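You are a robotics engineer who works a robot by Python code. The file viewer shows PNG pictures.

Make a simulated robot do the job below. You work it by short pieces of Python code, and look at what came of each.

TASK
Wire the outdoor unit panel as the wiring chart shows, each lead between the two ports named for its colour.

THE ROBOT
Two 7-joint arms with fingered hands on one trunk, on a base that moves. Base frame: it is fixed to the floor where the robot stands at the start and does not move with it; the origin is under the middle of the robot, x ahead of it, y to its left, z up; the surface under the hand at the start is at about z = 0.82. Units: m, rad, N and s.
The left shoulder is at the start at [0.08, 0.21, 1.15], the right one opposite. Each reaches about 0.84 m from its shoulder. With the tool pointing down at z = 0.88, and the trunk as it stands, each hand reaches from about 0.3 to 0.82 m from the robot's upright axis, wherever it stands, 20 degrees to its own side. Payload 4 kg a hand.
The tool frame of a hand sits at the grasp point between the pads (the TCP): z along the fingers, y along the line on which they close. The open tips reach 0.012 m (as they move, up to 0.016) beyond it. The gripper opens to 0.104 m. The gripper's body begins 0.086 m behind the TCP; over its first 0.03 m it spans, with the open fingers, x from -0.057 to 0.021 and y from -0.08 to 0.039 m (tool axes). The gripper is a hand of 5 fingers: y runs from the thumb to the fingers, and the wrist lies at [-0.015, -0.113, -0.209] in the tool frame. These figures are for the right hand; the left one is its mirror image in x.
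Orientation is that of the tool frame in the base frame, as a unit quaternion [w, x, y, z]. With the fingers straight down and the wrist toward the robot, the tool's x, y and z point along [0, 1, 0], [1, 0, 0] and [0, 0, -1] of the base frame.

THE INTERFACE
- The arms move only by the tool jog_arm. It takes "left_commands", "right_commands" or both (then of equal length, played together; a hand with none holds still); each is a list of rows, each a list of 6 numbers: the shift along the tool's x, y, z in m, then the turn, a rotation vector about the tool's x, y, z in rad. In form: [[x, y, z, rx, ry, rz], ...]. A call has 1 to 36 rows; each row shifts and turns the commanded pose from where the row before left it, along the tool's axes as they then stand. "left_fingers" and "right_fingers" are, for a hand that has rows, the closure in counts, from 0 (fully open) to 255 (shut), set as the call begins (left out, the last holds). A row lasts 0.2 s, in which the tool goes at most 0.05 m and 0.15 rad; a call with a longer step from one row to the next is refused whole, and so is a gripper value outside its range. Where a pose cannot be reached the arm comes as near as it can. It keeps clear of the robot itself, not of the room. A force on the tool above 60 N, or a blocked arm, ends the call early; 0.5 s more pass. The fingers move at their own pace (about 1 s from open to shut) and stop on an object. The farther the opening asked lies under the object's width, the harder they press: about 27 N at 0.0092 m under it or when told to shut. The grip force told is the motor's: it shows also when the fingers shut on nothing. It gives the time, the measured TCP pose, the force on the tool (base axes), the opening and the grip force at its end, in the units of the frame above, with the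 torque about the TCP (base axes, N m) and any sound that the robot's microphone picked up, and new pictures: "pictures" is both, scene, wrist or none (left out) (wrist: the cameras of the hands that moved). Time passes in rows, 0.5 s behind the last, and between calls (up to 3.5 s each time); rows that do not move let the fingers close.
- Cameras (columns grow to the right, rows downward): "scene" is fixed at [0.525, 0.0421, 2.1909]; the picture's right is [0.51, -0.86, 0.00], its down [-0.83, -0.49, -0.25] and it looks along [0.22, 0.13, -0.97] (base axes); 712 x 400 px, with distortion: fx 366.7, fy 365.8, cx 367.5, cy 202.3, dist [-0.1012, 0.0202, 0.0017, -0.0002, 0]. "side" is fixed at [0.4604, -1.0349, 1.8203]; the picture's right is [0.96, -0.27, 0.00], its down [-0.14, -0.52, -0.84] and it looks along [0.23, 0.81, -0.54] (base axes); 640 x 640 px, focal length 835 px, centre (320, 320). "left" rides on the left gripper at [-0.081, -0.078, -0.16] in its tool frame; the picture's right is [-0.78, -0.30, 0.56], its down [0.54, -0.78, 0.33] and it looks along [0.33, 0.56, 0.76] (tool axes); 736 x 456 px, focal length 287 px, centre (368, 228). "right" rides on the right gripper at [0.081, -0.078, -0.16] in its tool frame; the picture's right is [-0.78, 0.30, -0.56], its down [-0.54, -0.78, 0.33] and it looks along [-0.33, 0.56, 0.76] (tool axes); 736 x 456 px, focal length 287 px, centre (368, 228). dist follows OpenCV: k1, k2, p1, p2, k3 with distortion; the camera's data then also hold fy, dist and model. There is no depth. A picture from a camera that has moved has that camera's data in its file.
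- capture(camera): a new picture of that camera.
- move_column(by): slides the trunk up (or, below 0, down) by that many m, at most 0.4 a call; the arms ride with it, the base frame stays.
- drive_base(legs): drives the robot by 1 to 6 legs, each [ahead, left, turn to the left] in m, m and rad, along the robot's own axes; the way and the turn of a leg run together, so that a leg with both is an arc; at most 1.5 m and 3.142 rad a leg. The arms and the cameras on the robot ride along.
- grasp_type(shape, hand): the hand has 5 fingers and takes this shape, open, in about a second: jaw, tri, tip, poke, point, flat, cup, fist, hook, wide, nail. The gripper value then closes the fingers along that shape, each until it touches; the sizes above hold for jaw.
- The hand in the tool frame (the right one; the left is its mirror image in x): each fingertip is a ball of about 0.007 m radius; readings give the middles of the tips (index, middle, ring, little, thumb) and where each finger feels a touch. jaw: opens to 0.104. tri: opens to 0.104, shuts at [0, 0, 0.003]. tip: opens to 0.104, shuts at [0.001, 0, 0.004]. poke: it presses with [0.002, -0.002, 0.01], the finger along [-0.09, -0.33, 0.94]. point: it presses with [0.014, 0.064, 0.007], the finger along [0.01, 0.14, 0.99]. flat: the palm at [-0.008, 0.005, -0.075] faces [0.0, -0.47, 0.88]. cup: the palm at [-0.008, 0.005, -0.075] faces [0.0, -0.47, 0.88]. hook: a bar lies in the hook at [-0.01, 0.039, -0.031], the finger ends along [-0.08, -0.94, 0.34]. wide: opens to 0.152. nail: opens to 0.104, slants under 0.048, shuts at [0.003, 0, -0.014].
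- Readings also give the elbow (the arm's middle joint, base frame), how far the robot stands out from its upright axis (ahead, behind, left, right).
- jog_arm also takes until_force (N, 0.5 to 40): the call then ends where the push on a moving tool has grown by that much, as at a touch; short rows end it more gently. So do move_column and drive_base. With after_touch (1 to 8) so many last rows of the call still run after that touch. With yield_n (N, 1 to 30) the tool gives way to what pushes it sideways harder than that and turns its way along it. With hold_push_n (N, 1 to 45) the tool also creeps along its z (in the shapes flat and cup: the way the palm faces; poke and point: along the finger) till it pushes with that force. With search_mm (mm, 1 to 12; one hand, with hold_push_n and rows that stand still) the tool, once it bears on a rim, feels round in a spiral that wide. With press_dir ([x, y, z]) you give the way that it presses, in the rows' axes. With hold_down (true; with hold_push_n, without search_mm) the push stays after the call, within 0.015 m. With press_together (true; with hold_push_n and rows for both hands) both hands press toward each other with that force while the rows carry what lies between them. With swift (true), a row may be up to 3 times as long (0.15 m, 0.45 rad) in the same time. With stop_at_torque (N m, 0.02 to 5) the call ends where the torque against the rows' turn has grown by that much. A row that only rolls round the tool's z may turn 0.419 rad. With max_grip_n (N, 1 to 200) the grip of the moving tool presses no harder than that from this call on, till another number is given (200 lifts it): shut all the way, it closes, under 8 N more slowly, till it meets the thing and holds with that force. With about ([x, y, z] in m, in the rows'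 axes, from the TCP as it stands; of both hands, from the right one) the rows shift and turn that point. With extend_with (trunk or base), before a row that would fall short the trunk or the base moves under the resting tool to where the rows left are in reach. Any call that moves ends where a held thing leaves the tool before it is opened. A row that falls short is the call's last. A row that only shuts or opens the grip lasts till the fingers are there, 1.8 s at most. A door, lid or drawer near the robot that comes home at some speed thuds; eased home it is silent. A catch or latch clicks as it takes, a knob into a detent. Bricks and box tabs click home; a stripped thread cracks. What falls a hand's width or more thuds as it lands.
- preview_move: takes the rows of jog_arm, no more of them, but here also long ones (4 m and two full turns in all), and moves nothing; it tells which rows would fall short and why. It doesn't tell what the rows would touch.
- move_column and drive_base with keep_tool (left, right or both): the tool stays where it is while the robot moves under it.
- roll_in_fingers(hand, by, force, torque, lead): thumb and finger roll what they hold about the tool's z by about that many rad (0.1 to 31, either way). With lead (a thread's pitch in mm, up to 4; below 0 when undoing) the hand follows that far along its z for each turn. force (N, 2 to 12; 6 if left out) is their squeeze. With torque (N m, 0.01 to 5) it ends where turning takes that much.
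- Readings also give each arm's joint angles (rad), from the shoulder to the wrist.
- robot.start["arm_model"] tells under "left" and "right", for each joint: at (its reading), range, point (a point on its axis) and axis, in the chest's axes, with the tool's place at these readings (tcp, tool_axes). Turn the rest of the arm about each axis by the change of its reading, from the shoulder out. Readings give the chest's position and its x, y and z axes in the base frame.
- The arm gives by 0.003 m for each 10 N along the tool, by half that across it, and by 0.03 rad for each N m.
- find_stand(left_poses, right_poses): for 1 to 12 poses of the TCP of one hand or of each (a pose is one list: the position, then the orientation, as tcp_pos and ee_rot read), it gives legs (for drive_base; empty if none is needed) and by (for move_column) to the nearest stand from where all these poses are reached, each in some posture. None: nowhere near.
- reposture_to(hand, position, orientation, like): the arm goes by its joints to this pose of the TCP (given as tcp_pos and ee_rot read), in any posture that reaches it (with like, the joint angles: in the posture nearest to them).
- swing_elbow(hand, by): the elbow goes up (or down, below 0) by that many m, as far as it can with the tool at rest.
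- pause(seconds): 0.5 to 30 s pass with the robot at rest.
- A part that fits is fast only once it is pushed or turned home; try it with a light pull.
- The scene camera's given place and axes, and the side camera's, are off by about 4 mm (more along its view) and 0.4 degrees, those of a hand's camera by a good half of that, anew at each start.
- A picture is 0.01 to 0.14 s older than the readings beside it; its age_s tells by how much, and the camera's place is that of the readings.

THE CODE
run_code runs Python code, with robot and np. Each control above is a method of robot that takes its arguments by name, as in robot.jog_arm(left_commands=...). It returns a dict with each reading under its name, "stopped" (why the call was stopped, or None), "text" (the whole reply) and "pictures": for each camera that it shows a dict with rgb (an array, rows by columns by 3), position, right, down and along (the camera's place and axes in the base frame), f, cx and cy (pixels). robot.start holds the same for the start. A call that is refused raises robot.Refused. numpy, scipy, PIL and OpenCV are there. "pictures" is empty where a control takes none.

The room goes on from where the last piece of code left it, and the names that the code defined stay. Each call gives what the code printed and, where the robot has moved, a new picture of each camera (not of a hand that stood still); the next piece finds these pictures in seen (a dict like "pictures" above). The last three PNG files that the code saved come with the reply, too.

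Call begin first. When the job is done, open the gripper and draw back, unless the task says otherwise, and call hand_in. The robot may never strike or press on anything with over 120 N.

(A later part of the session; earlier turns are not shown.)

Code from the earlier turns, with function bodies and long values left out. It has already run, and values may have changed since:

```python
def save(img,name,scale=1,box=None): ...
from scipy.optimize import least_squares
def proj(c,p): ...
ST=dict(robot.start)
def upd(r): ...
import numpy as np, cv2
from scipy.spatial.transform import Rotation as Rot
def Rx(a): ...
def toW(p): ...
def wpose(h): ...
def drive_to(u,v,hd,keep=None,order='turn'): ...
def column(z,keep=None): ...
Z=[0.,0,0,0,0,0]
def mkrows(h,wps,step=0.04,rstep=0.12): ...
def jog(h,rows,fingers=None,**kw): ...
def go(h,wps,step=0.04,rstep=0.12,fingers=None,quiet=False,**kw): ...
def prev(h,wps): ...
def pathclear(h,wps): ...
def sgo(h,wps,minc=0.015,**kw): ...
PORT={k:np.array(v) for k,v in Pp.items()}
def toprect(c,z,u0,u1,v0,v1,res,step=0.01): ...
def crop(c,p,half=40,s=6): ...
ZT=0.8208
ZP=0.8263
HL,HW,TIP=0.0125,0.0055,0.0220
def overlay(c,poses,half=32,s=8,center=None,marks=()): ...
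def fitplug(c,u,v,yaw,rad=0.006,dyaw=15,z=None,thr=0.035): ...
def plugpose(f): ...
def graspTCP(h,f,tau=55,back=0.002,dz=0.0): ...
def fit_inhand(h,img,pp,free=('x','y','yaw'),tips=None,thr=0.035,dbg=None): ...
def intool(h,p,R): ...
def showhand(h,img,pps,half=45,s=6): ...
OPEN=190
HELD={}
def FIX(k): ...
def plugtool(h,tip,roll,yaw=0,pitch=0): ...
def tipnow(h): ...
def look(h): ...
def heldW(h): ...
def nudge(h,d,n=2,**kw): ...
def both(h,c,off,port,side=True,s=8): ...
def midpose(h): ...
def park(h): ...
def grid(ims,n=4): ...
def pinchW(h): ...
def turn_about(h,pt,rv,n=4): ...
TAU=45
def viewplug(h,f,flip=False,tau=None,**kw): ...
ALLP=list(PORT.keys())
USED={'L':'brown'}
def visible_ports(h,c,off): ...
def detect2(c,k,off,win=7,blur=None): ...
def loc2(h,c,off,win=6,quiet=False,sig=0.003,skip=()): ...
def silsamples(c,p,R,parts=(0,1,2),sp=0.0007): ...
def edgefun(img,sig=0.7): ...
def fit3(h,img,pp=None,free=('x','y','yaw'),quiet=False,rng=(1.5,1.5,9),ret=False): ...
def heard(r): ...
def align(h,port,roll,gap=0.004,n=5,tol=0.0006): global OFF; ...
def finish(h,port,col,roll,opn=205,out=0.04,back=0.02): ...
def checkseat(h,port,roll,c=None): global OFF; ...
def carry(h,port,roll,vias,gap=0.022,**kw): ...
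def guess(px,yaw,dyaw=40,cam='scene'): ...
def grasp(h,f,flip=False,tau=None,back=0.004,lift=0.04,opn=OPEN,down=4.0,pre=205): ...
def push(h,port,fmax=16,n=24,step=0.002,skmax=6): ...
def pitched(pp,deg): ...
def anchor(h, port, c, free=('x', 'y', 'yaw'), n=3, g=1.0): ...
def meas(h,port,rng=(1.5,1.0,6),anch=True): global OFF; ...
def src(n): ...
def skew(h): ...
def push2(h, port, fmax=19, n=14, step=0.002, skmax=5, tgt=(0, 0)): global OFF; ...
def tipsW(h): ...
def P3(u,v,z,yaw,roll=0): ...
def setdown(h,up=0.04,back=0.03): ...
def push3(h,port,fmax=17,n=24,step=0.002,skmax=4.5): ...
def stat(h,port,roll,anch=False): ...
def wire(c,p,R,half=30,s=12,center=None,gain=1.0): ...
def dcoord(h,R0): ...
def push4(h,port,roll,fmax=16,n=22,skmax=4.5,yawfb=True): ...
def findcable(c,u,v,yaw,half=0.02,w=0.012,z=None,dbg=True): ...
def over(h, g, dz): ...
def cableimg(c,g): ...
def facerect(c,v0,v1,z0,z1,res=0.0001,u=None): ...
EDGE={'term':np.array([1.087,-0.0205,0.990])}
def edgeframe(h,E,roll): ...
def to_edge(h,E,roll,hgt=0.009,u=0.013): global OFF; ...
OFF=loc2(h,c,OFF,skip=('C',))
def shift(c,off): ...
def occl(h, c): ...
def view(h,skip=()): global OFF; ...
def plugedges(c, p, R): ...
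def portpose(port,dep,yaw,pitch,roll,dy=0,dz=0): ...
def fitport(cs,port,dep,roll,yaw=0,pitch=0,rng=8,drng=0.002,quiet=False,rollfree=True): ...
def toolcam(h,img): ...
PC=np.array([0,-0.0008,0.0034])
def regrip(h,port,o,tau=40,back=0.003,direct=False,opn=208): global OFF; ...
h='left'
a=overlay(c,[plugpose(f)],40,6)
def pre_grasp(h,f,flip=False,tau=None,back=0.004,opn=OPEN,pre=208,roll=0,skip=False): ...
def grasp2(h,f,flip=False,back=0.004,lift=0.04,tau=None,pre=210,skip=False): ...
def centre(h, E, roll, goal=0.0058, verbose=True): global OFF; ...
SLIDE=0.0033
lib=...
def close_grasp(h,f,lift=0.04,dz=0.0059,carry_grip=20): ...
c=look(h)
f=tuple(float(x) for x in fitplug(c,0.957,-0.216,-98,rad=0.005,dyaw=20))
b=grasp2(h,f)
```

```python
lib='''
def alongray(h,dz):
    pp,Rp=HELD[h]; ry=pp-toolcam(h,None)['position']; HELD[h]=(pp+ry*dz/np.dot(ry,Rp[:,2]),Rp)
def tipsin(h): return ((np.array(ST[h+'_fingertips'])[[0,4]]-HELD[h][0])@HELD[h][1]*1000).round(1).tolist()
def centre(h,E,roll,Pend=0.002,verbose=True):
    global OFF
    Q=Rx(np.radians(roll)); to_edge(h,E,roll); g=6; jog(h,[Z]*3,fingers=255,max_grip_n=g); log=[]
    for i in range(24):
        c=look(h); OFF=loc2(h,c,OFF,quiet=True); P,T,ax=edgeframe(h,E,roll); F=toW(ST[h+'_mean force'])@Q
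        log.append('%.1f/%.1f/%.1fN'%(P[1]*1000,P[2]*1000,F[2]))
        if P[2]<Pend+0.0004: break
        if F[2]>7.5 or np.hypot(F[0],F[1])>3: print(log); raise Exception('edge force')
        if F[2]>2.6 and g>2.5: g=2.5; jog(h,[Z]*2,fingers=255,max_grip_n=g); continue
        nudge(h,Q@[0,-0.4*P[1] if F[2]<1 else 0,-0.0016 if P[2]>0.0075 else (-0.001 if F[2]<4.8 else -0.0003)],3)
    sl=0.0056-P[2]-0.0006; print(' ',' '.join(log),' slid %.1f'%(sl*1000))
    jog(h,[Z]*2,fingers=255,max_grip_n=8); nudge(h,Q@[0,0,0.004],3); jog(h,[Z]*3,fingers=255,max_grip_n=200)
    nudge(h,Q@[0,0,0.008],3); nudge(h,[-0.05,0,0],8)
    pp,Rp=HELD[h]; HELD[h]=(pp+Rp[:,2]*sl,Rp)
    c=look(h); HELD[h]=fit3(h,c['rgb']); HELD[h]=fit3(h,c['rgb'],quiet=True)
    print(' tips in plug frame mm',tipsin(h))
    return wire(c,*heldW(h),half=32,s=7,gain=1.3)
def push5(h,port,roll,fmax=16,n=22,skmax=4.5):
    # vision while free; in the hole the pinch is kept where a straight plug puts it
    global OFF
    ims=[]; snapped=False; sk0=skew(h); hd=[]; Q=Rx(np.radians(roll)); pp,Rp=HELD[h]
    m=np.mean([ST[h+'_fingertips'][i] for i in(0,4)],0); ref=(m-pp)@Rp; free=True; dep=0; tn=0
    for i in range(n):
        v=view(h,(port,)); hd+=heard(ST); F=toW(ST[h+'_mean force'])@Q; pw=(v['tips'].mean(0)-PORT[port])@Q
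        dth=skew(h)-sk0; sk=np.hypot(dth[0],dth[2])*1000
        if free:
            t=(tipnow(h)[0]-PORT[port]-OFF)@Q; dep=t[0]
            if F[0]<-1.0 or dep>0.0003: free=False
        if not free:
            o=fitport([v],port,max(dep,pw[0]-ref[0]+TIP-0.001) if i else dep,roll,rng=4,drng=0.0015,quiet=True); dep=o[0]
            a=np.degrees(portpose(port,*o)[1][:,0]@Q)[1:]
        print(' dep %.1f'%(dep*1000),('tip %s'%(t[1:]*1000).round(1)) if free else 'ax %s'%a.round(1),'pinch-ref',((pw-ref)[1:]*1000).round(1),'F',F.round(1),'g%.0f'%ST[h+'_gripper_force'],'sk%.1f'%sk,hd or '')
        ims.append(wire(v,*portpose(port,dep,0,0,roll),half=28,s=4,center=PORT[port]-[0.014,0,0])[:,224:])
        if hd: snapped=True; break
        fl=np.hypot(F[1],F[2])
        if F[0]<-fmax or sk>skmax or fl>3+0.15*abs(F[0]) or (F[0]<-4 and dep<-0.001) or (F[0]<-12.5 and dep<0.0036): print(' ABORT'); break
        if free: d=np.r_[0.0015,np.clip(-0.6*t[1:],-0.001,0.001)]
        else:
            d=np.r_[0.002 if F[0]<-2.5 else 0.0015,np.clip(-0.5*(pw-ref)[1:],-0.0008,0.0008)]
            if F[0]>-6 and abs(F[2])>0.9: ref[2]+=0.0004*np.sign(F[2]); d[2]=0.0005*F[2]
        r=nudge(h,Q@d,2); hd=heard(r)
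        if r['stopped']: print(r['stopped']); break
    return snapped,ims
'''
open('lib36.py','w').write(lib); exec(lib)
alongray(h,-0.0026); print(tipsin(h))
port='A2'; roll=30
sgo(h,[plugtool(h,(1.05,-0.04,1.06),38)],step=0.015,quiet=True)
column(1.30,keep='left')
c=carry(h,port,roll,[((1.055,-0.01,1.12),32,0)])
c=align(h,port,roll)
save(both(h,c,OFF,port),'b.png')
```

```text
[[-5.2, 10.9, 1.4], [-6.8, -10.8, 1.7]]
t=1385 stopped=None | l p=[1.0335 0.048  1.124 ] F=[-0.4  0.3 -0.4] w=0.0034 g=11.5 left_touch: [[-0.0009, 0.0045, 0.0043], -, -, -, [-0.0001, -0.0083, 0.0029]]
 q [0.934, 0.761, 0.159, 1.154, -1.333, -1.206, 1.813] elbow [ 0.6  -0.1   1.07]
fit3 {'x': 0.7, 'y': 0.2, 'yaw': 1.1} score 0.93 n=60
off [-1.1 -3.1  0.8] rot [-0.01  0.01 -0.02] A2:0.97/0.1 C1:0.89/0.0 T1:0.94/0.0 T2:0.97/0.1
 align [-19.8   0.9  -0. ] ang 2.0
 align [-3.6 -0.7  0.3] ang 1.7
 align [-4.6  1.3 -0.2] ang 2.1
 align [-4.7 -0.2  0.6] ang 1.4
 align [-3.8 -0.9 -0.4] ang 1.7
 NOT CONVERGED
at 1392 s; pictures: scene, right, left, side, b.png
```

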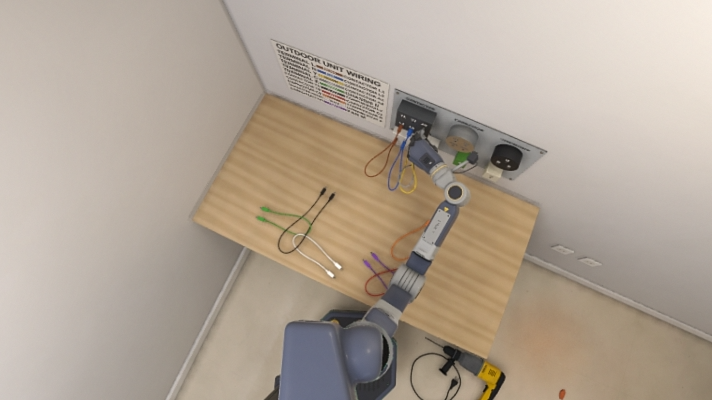

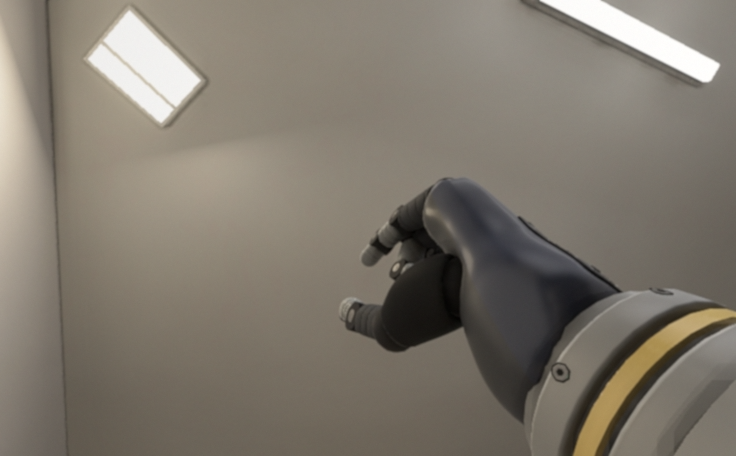

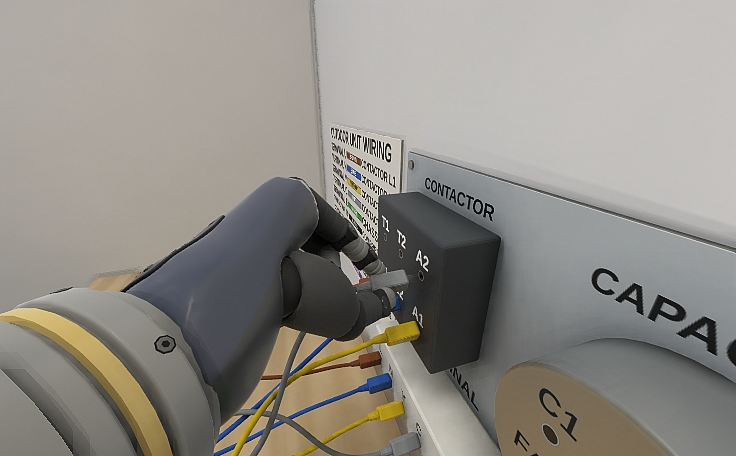

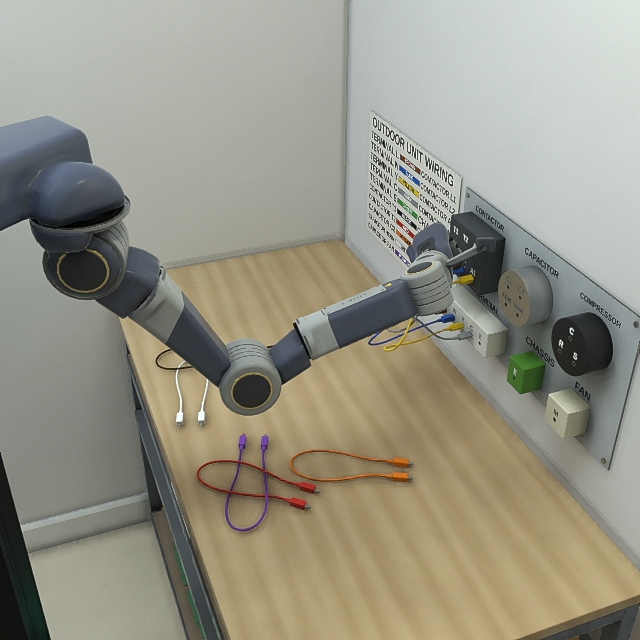

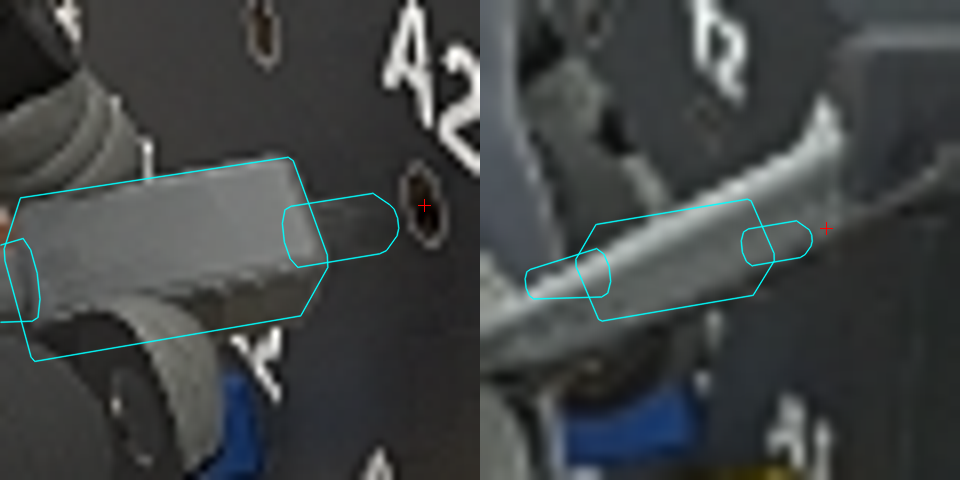

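```python
sn,ims=push5(h,port,roll)
save(grid(ims,5),'b.png')
```

```text
dep -3.9 tip [-1.   0.2] pinch-ref [-0.1  0.1] F [-0.1 -0.2 -0.1] g13 sk0.0 
NO PORTS ['C1']
 dep -1.6 tip [1.3 0.2] pinch-ref [2.1 0.1] F [-0.2 -0.3 -0.3] g12 sk0.0 
 dep -0.7 tip [-0.8  0.1] pinch-ref [-0. -0.] F [ 0.1  0.2 -0.6] g12 sk0.0 
NO PORTS ['C1']
 dep 2.5 ax [-0.5 -0.2] pinch-ref [-0.3  1.5] F [ 0.3 -0.2 -0.5] g13 sk0.0 
NO PORTS []
 dep 1.1 ax [-9. -4.] pinch-ref [3.7 4.4] F [-0.8  1.6 -0.5] g19 sk5.8 
 ABORT
at 1397 s; pictures: scene, left, side, b.png
```

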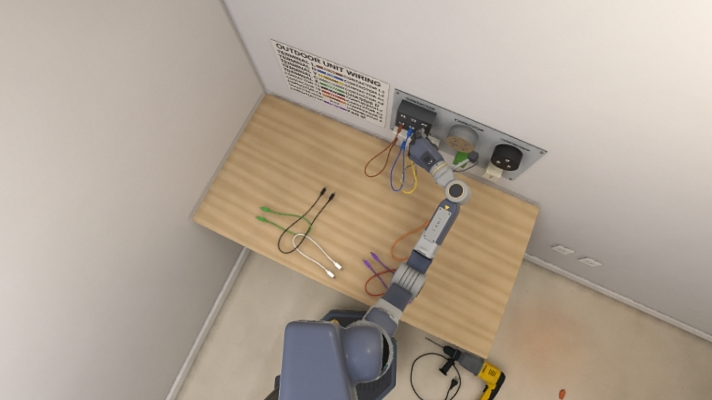

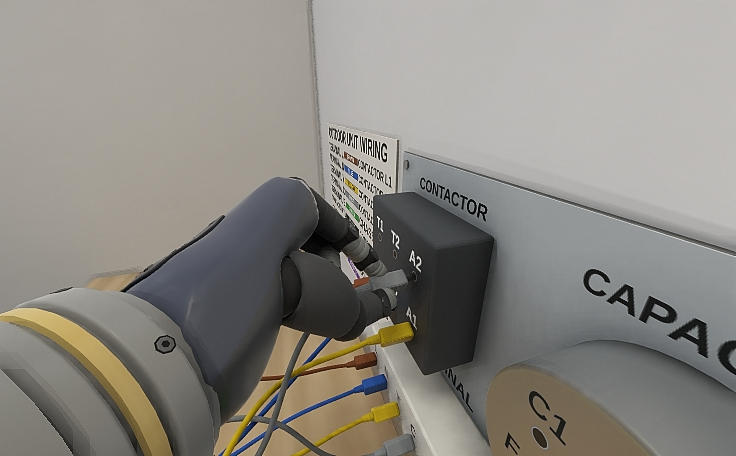

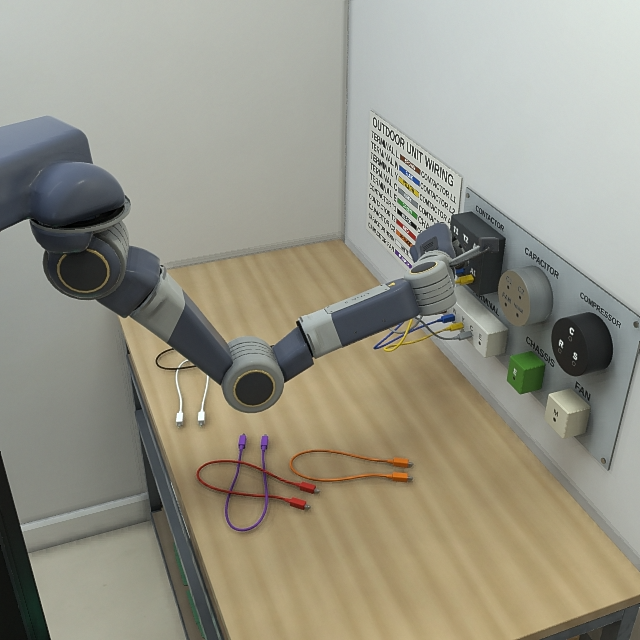

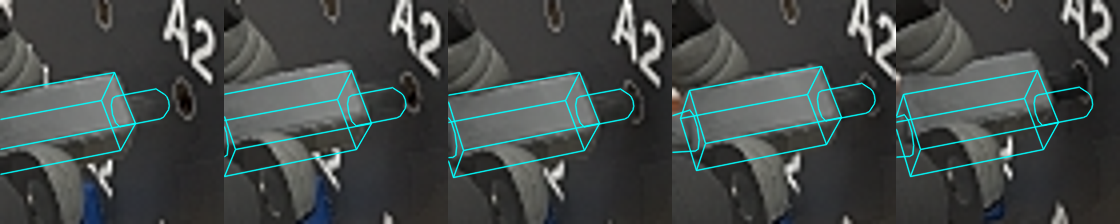

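```python
print(ST['left_fingertips'][0],ST['left_fingertips'][4])
jog(h,[Z]*3,fingers=255,max_grip_n=14)
c=look(h); print(ST['left_fingertips'][0],ST['left_fingertips'][4],toW(ST['left_mean force']).round(1),ST['left_gripper_force'])
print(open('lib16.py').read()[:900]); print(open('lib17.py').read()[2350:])
print(visible_ports(h,c,OFF))
save(crop(c,PORT[port]+OFF-[0.014,0,0],45,8)[0],'b.png')
```

```text
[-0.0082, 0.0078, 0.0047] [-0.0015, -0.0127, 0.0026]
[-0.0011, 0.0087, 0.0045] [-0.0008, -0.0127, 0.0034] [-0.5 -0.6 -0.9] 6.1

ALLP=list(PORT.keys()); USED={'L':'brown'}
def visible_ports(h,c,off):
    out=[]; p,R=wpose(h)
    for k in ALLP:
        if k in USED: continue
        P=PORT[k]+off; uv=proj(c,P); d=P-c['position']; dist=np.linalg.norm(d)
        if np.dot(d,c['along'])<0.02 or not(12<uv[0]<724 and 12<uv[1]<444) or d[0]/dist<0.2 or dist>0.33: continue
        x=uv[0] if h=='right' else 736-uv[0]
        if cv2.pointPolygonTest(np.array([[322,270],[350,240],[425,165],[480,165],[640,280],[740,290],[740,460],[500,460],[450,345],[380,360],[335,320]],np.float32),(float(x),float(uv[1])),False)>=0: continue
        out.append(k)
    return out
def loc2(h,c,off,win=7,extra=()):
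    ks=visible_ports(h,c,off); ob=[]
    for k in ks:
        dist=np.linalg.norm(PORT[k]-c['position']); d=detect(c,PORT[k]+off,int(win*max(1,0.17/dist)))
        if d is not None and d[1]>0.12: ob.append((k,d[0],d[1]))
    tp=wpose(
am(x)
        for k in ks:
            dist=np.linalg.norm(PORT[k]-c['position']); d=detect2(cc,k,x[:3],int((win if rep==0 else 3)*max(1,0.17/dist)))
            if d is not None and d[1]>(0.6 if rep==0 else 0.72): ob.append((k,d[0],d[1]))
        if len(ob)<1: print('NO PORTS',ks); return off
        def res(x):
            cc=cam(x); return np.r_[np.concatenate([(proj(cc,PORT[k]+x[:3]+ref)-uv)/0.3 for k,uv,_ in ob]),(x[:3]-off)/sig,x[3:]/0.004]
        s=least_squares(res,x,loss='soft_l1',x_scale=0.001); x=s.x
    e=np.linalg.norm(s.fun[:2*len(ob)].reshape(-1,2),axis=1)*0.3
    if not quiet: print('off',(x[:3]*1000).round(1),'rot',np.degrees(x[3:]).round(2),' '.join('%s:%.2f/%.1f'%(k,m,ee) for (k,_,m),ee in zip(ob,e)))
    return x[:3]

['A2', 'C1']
at 1399 s; pictures: scene, side, b.png
```

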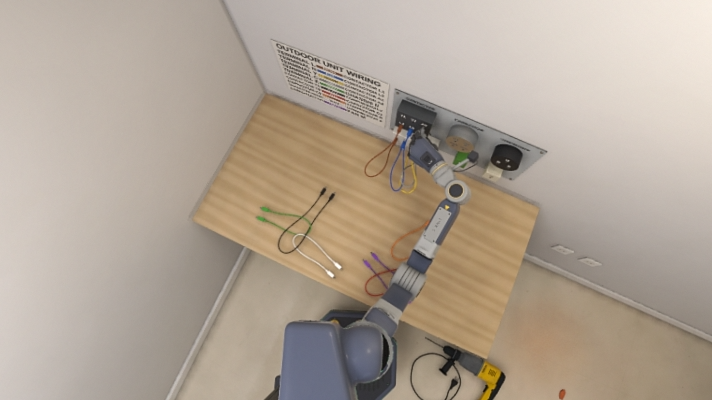

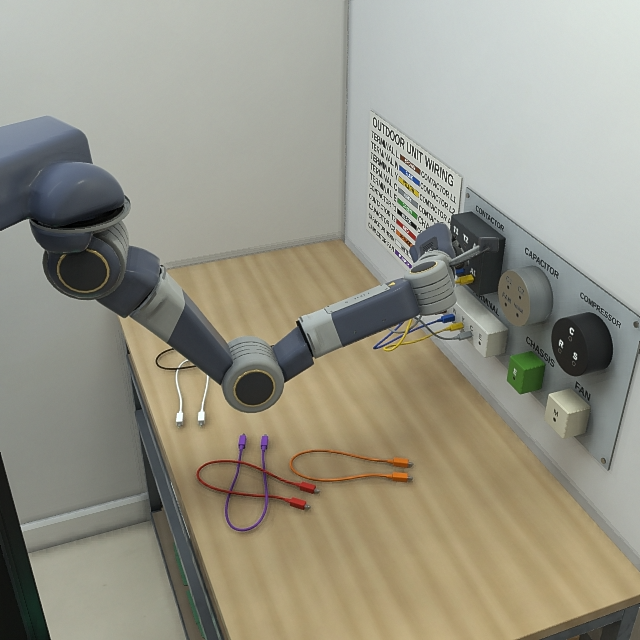

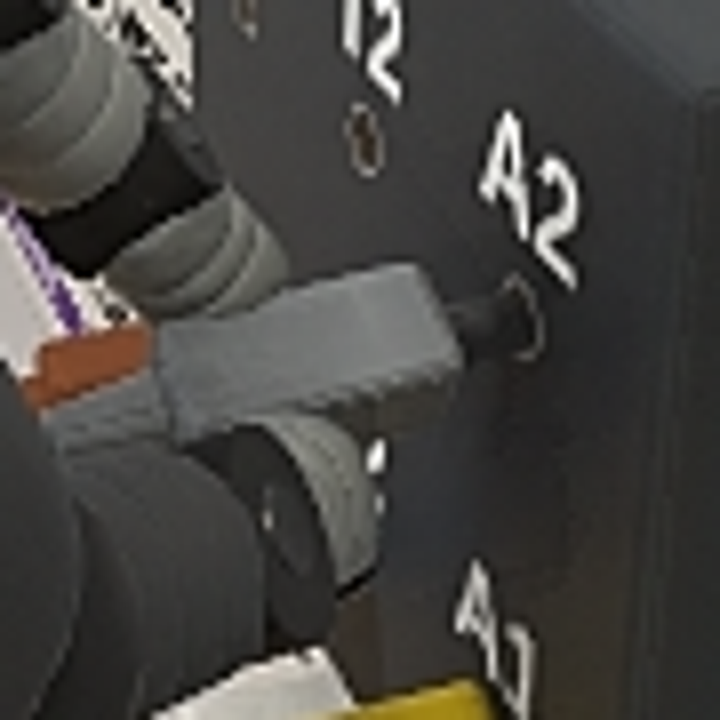

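```python
s17=open('lib17.py').read()
d2=s17[s17.index('def detect2'):s17.index('def loc2')].replace('def detect2(c,k,off,win=7,blur=None):','def detect2(c,k,off,win=7,blur=None,label=False):').replace("    corn=lambda","    if label: dn=-0.0062\n    corn=lambda")
lib=d2+'''
def visible_ports(h,c,off):
    out=[]
    for k in ALLP:
        P=PORT[k]+off+[0,0,0.012]; uv=proj(c,P); d=P-c['position']; dist=np.linalg.norm(d)
        if np.dot(d,c['along'])<0.02 or not(12<uv[0]<724 and 12<uv[1]<444) or d[0]/dist<0.13 or dist>0.33: continue
        x=uv[0] if h=='right' else 736-uv[0]
        if cv2.pointPolygonTest(np.array([[335,270],[362,240],[425,170],[480,170],[640,285],[740,295],[740,460],[500,460],[450,345],[380,355],[338,320]],np.float32),(float(x),float(uv[1])),False)>=0: continue
        out.append(k)
    return out
LOC={}
def loc2(h,c,off,win=6,quiet=False,sig=0.003,skip=()):
    c=dict(c); c['blur']=0.9 if h=='right' else 0.35; tp=wpose(h)[0]; ref=np.array([0,0,0.008])
    ks=visible_ports(h,c,off)
    def cam(x):
        d=dict(c); Rr=Rot.from_rotvec(x[3:]).as_matrix(); d['position']=tp+Rr@(c['position']-tp)
        for k in('right','down','along'): d[k]=Rr@c[k]
        return d
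    x=np.r_[off,0,0,0]+1e-6
    for rep in range(2):
        ob=[]; cc=cam(x)
        for k in ks:
            dist=np.linalg.norm(PORT[k]-c['position']); lab=k in USED or k in skip
            d=detect2(cc,k,x[:3],int((max(win,5) if rep==0 else 3)*max(1,0.17/dist)),label=lab)
            if d is not None and d[1]>(0.66 if rep==0 else 0.72)+(0.1 if lab else 0): ob.append((k,d[0],d[1]))
        if len(ob)<1: print('NO PORTS',ks); LOC['n']=0; return off
        def res(x):
            cc=cam(x); return np.r_[np.concatenate([(proj(cc,PORT[k]+x[:3]+ref)-uv)/0.3 for k,uv,_ in ob]),(x[:3]-off)/sig,x[3:]/0.004]
        s=least_squares(res,x,loss='cauchy' if rep else 'soft_l1',x_scale=0.001); x=s.x
    e=np.linalg.norm(s.fun[:2*len(ob)].reshape(-1,2),axis=1)*0.3
    sd=np.sqrt(np.diag(np.linalg.inv(s.jac.T@s.jac))[:3]); LOC.update(n=len(ob),sd=sd,x=x)
    if not quiet or sd.max()>0.0016: print('off',(x[:3]*1000).round(1),'sd',(sd*1000).round(1),'rot',np.degrees(x[3:]).round(2),' '.join('%s:%.2f/%.1f'%(k,m,ee) for (k,_,m),ee in zip(ob,e)))
    return x[:3]
'''
open('lib37.py','w').write(lib); exec(lib)
for i in range(2):
    c=look(h); OFF=loc2(h,c,OFF,skip=(port,))
v=view(h,(port,)); o=fitport([v],port,0.001,roll,rng=6)
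print(((v['tips']-PORT[port])@Rx(np.radians(roll))*1000).round(1),toW(ST['left_mean force']).round(1))
save(wire(v,*portpose(port,*o),half=34,s=8,gain=1.5,center=PORT[port]-[0.014,0,0]),'b.png')
```

```text
off [-1.7 -2.4  1. ] sd [0.2 0.1 0.2] rot [ 0.08 -0.01 -0.03] A1:0.95/0.1 A2:0.96/0.1 C:0.83/0.0 C1:0.89/0.0 T1:0.93/0.1 T2:0.96/0.1
off [-1.7 -2.4  1. ] sd [0.2 0.1 0.2] rot [ 0.05 -0.02 -0.06] A1:0.95/0.1 A2:0.95/0.1 C:0.84/0.0 C1:0.89/0.0 T1:0.93/0.1 T2:0.96/0.1
fitport dep 0.5 yaw 1.7 pitch -2.4 roll 27.6 lat 0.0,0.0 rear n -3.0 r 0.0 score 44
[[-27.2  10.6   0.1]
 [-27.6 -10.8   0.7]] [-0.6 -0.6 -0.3]
at 1401 s; pictures: scene, side, b.png
```

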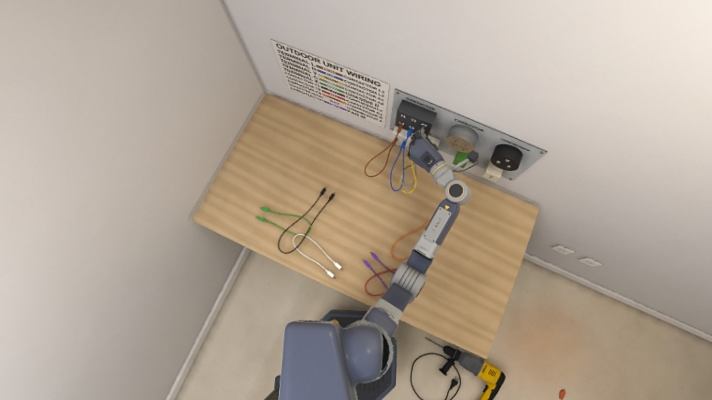

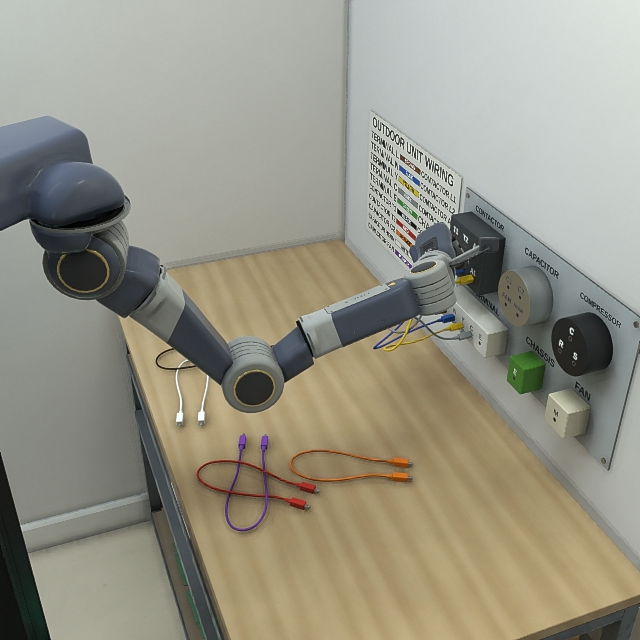

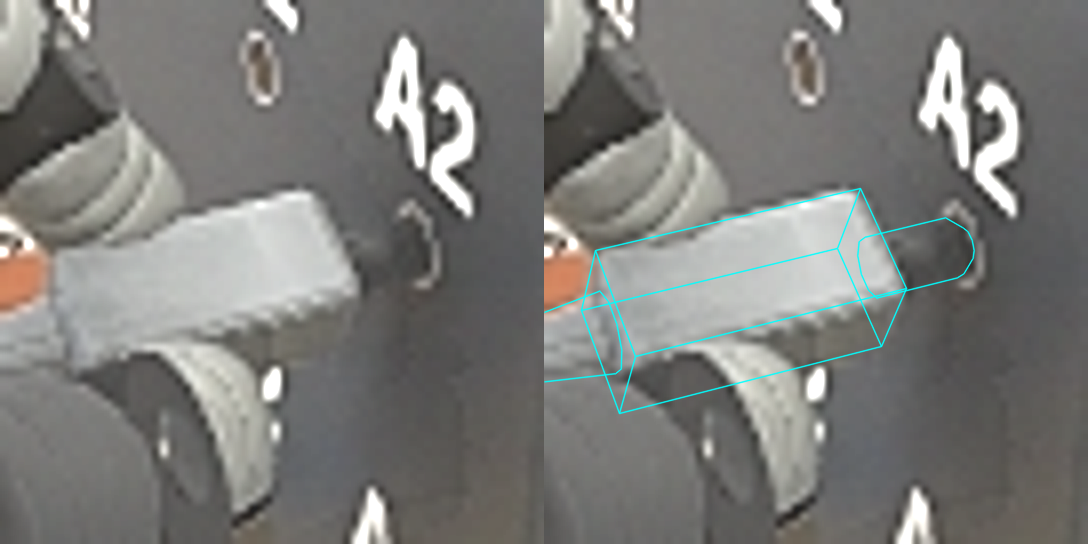

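```python
lib='''
def push6(h,port,roll,ref=None,dep=None,fmax=15,n=22,skmax=4.5,grip=12):
    global OFF
    ims=[]; snapped=False; hd=[]; Q=Rx(np.radians(roll))
    if grip: jog(h,[Z]*2,fingers=255,max_grip_n=grip)
    sk0=skew(h); free=dep is None; off0=None
    if ref is None:
        pp,Rp=HELD[h]; ref=(np.mean([ST[h+'_fingertips'][i] for i in(0,4)],0)-pp)@Rp
    ref=np.array(ref,float); LOC['ref']=ref; ef=np.zeros(2); wait=0
    for i in range(n):
        v=view(h,(port,)); hd+=heard(ST); F=toW(ST[h+'_mean force'])@Q; pw=(v['tips'].mean(0)-PORT[port])@Q
        dth=skew(h)-sk0; sk=np.hypot(dth[0],dth[2])*1000; e=(pw-ref)[1:]
        if free:
            t=(tipnow(h)[0]-PORT[port]-OFF)@Q; dep=t[0]
            if F[0]<-1.2 or dep>0.0003: free=False
        if not free:
            d0=dep if off0 is None else max(dep,pw[0]-off0-0.0007)
            o=fitport([v],port,d0,roll,rng=5,drng=0.0012,quiet=True); dep=o[0]; off0=pw[0]-dep
            ry=(PORT[port]-v['position'])@Q; ry=ry[1:]/np.linalg.norm(ry[1:]); nn=np.array([-ry[1],ry[0]])
            ei=-(portpose(port,*o)[1][:,0]@Q)[1:]*abs(pw[0]); en=np.dot(ei,nn); en0=np.dot(e,nn)
            e=e+nn*np.clip(0.6*(en-en0),-0.0008,0.0008)
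        print(' dep %.1f'%(dep*1000),('tip %s'%(t[1:]*1000).round(1)) if free else 'n img %.1f pinch %.1f'%(en*1000,en0*1000),'e',(e*1000).round(1),'F',F.round(1),'g%.0f'%ST[h+'_gripper_force'],'sk%.1f'%sk,hd or '')
        ims.append(wire(v,*portpose(port,dep,0,0,roll),half=28,s=4,center=PORT[port]-[0.014,0,0])[:,224:])
        if hd: snapped=True; break
        fl=np.hypot(F[1],F[2])
        if LOC['n']<2 or F[0]<-fmax or sk>skmax or fl>3+0.15*abs(F[0]) or (F[0]<-4 and dep<-0.001) or (F[0]<-12.5 and dep<0.0034): print(' ABORT'); break
        w=np.zeros(3)
        if free: d=np.r_[0.0015,np.clip(-0.6*t[1:],-0.001,0.001)]
        else:
            cor=np.clip(-0.7*e,-0.001,0.001); d=np.r_[0.002 if F[0]<-2.5 else 0.0015,0.5*cor]; w=0.5*np.array([0,cor[1],-cor[0]])/abs(pw[0])
            if np.linalg.norm(e)>0.0012 and wait<2: d[0]=0; wait+=1
            else: wait=0
            if F[0]>-6 and abs(F[2])>1.0: ref[2]+=0.0004*np.sign(F[2]); d[2]+=0.0004*F[2]
        p,Rt=wpose(h)
        r=jog(h,[[float(x) for x in np.r_[Rt.T@Q@d/2,Rt.T@Q@w/2]]]*2,about=[float(x) for x in Rt.T@(PORT[port]+OFF-p)]); hd=heard(r)
        if r['stopped']: print(r['stopped']); break
    LOC['dep']=dep
    return snapped,ims
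'''
open('lib38.py','w').write(lib); exec(lib)
turn_about(h,PORT[port]+OFF,np.radians([0,2.2,-1.5]),3)
sn,ims=push6(h,port,roll,ref=[-0.006,0.0003,0.0015],dep=0.0005)
save(grid(ims,5),'b.png')
```

```text
dep 0.7 n img 1.4 pinch 1.2 e [ 1.6 -0.2] F [-0.8 -1.  -0.2] g6 sk0.6 
 dep 0.7 n img -0.1 pinch -0.1 e [ 0.  -0.3] F [-1.1 -0.2 -0.2] g6 sk0.5 
 dep 1.7 n img -0.0 pinch 0.1 e [ 0.2 -0.3] F [-2.1 -0.8 -0.5] g6 sk1.6 
 dep 2.8 n img 1.2 pinch 1.5 e [0.9 1.3] F [-3.4 -0.2 -0.4] g12 sk2.2 
 dep 2.8 n img 0.4 pinch 0.8 e [0.5 0.3] F [-3.4  0.  -0.1] g12 sk2.2 
 dep 3.5 n img 0.5 pinch 0.9 e [0.5 0.5] F [-5.3 -0.4  0. ] g13 sk2.1 
 dep 4.5 n img -0.2 pinch 0.0 e [-0.3  0.4] F [-7.8  0.1  0.1] g12 sk2.1 
 dep 5.0 n img 0.3 pinch 0.2 e [0.1 0.3] F [-8.9 -0.2  0.1] g12 sk2.0 
 dep 5.4 n img 0.5 pinch 0.5 e [0.3 0.5] F [-11.4  -0.6   0.6] g12 sk2.0 
 dep 9.3 n img -0.6 pinch -0.2 e [-0.3 -0.4] F [-9.1 -0.5  0.8] g12 sk1.9 ['heard: snap']
at 1414 s; pictures: scene, left, side, b.png
```

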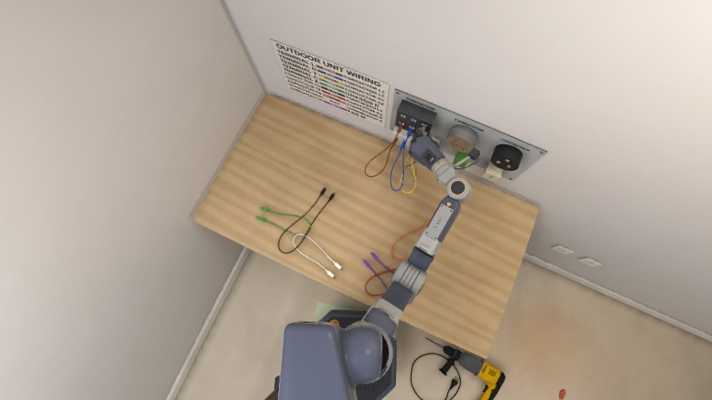

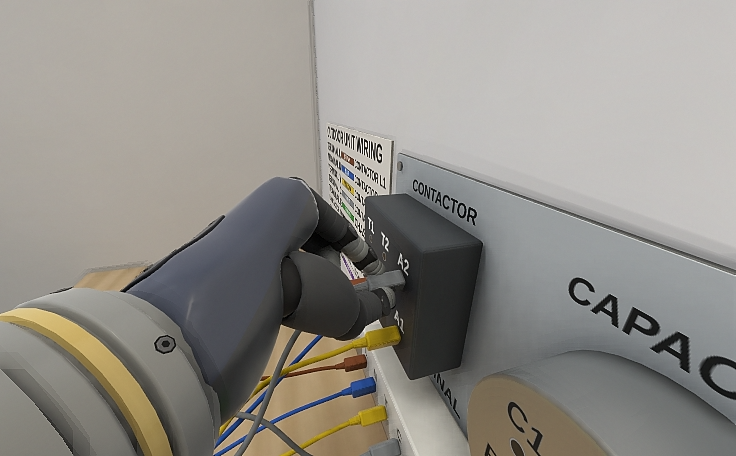

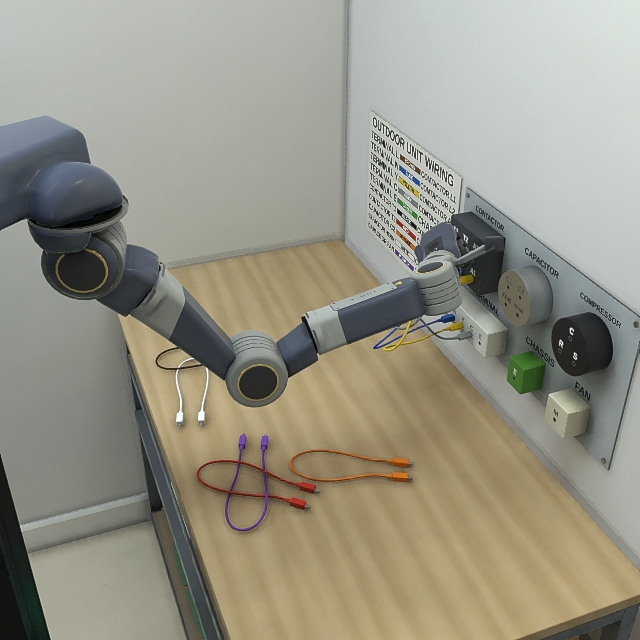

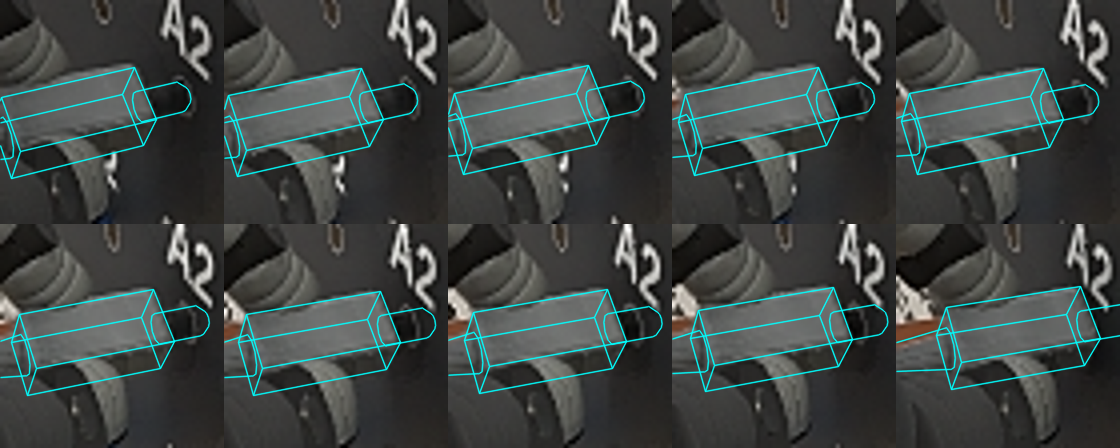

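```python
im=finish(h,port,'grey',30,opn=210,out=0.035,back=0.02)
p,R=wpose(h)
sgo(h,[(p+[-0.01,-0.03,0.04],None),P3(0.93,-0.02,1.22,-10,20)],step=0.015,rstep=0.08,until_force=8)
v=view(h)
for k,ro in (('A2',30),('C',40)): print(k,end=' '); fitport([v],k,0.0088,ro,rng=3)
save(im,'b.png')
save(np.hstack([toprect(FIX(k),ZP,0.48,0.92,0.05,0.6,0.0007,0.1) for k in ('scene','side')]),'a.png')
```

```text
seat F [-9.7 -0.2  0.5] []
 pull F [4.1 0.4 0.3] moved -1.9
t=1436 stopped=None | l p=[ 0.9303 -0.0187  1.2213] F=[0.8 0.  0. ] w=0.0147 g=0.1 
NO PORTS []
A2 fitport dep 8.9 yaw -2.6 pitch 2.0 roll 30.8 lat 0.8,0.6 rear n 3.3 r 0.0 score 136
C fitport dep 9.7 yaw -2.3 pitch 1.0 roll 42.3 lat 0.4,0.2 rear n 2.5 r 0.0 score 71
at 1436 s; pictures: scene, left, side, b.png, a.png
```

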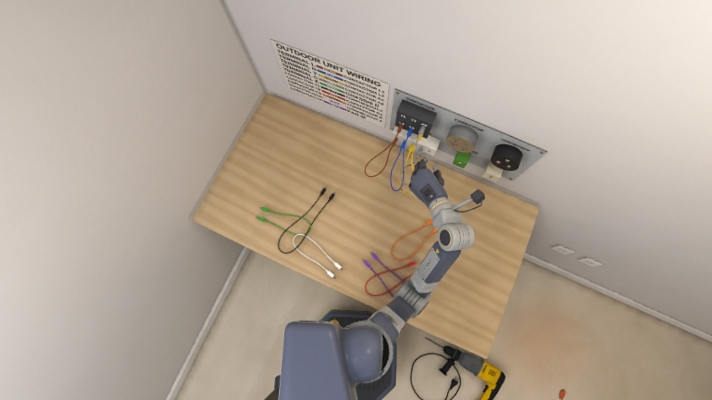

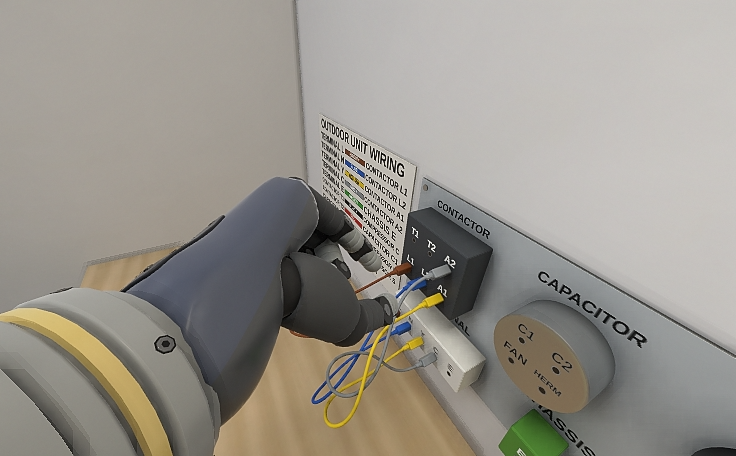

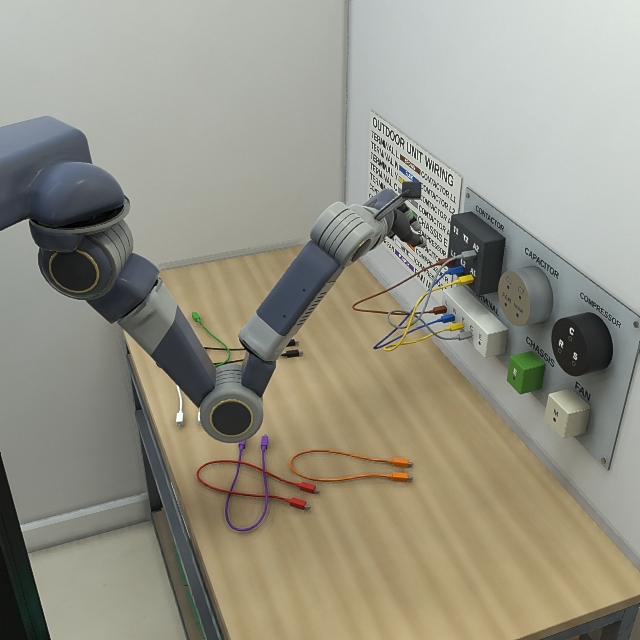

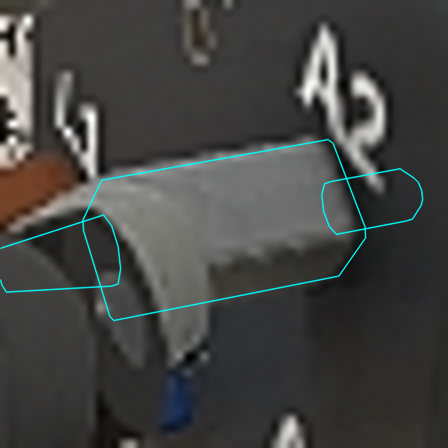

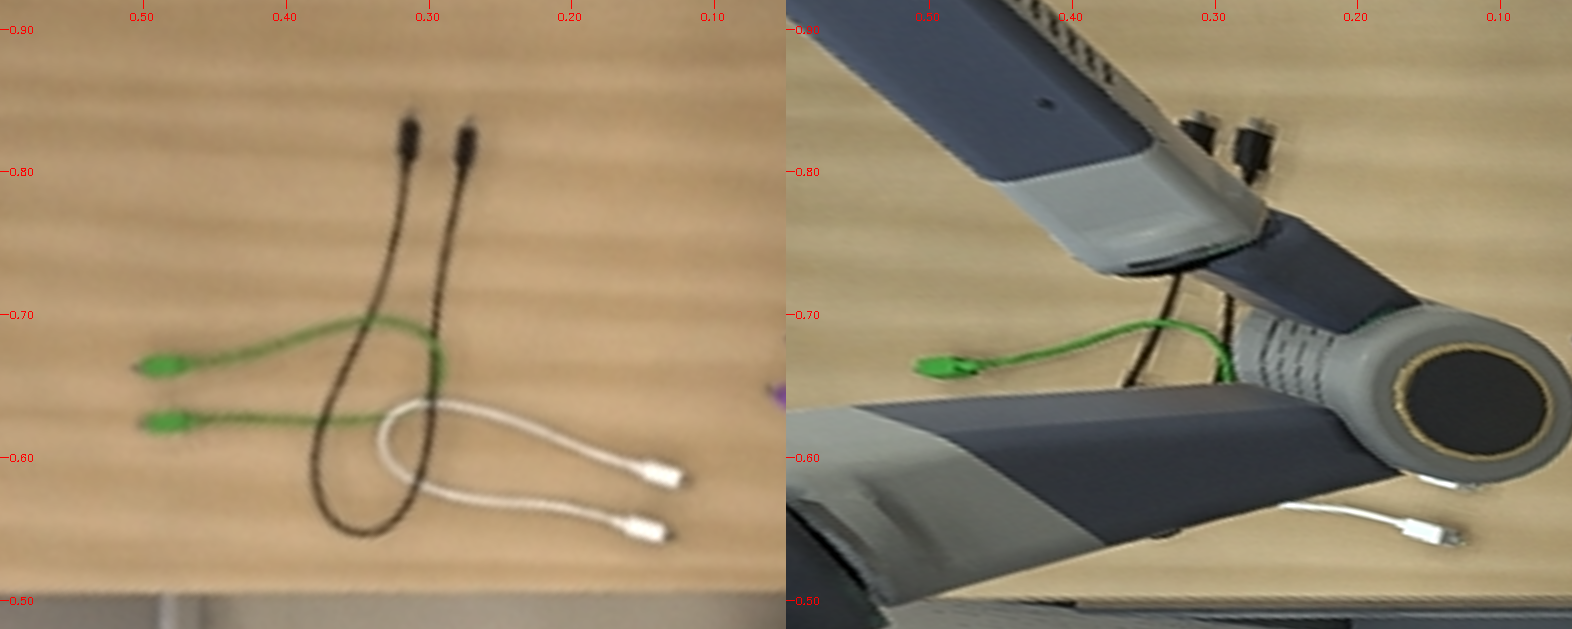

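```python
sgo('left',[P3(0.85,-0.15,1.24,-30,10)],quiet=True,fingers=OPEN)
park('left')
drive_to(0.185,0.15,50)
h='right'
sgo(h,[midpose(h)]); print(ST['right_joint angles'],ST['right_fingertips'])
```

```text
parked left [1.161, 0.37, -1.29, 2.328, 0.665, 0.616, -0.613] [0.382, 0.27, 0.374, 0.373]
stand [ 0.188  0.15  49.131  1.301] None
t=1456 stopped=None | r p=[0.7354 0.4024 1.2998] F=[ 0.1  0.8 -0.5] w=0.0250 g=0.1 
[0.4, 0.503, -0.195, 2.192, 0.257, -0.981, -0.023] [[0.0, 0.0204, 0.0046], [-0.0087, -0.004, -0.0464], [-0.0247, -0.0067, -0.0546], [-0.037, -0.0085, -0.0613], [-0.0005, -0.0213, 0.0031]]
at 1456 s; pictures: scene, right, left, side
```

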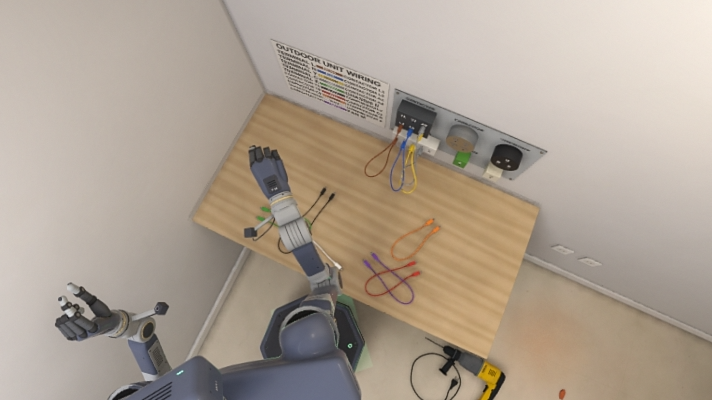

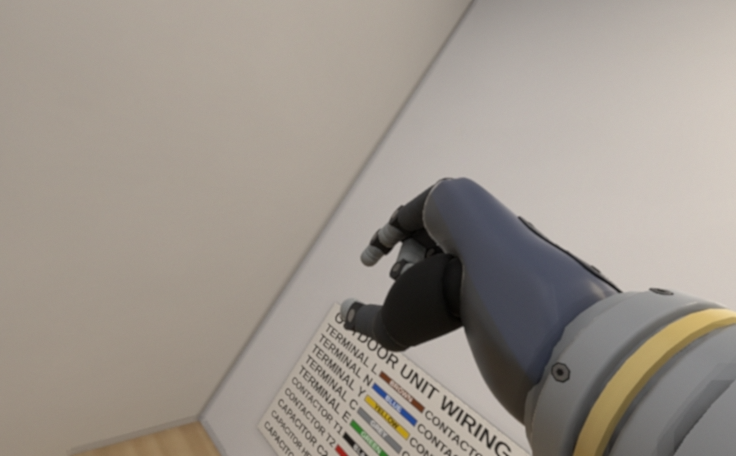

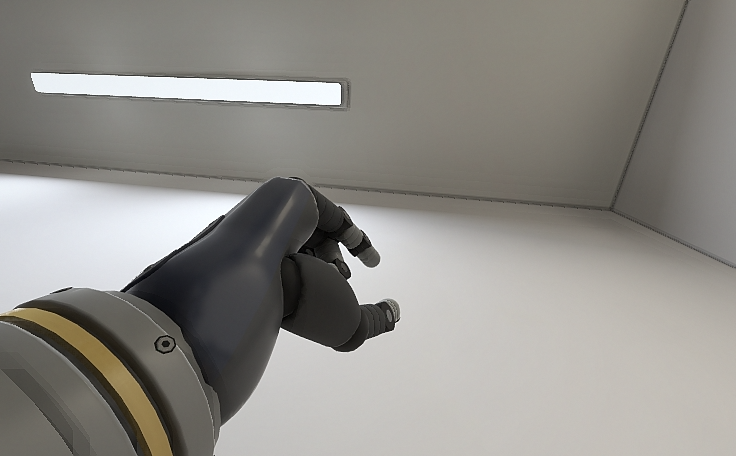

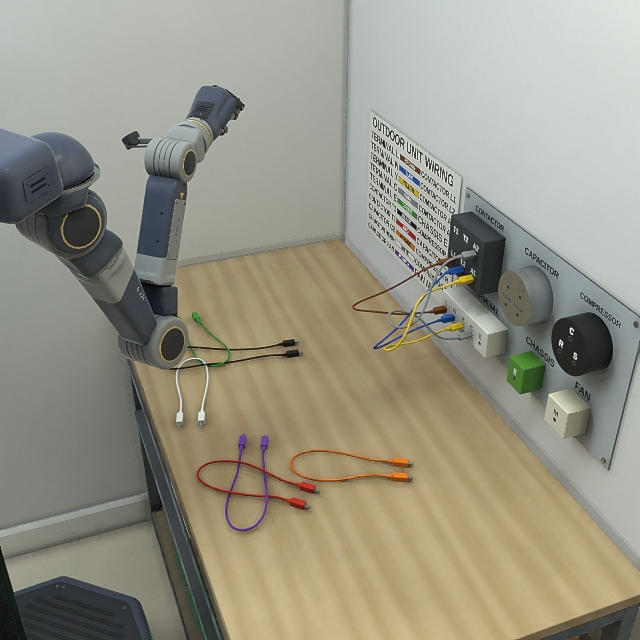

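```python
h='right'
w=[P3(0.72,0.33,1.05,60),P3(0.69,0.25,0.93,80)]
print(pathclear(h,w),prev(h,w)['text'][:100])
sgo(h,w,step=0.03,rstep=0.1,fingers=OPEN); print(toW(ST['right_elbow']))
c=look(h)
save(toprect(c,ZT+0.003,0.52,0.76,0.22,0.54,0.0003,0.05),'a.png')
```

```text
{'table': 0.099, 'wall': 0.383, 'side': 0.309} every row is in reach
right fingertips at the last pose, as now bent (base frame): [[0.683, 0.319, 0
t=1460 stopped=None | r p=[0.6905 0.2491 0.9305] F=[-1.4  0.3  0.2] w=0.0250 g=0.1 
[ 0.2886 -0.0322  1.0441]
at 1461 s; pictures: scene, right, side, a.png
```

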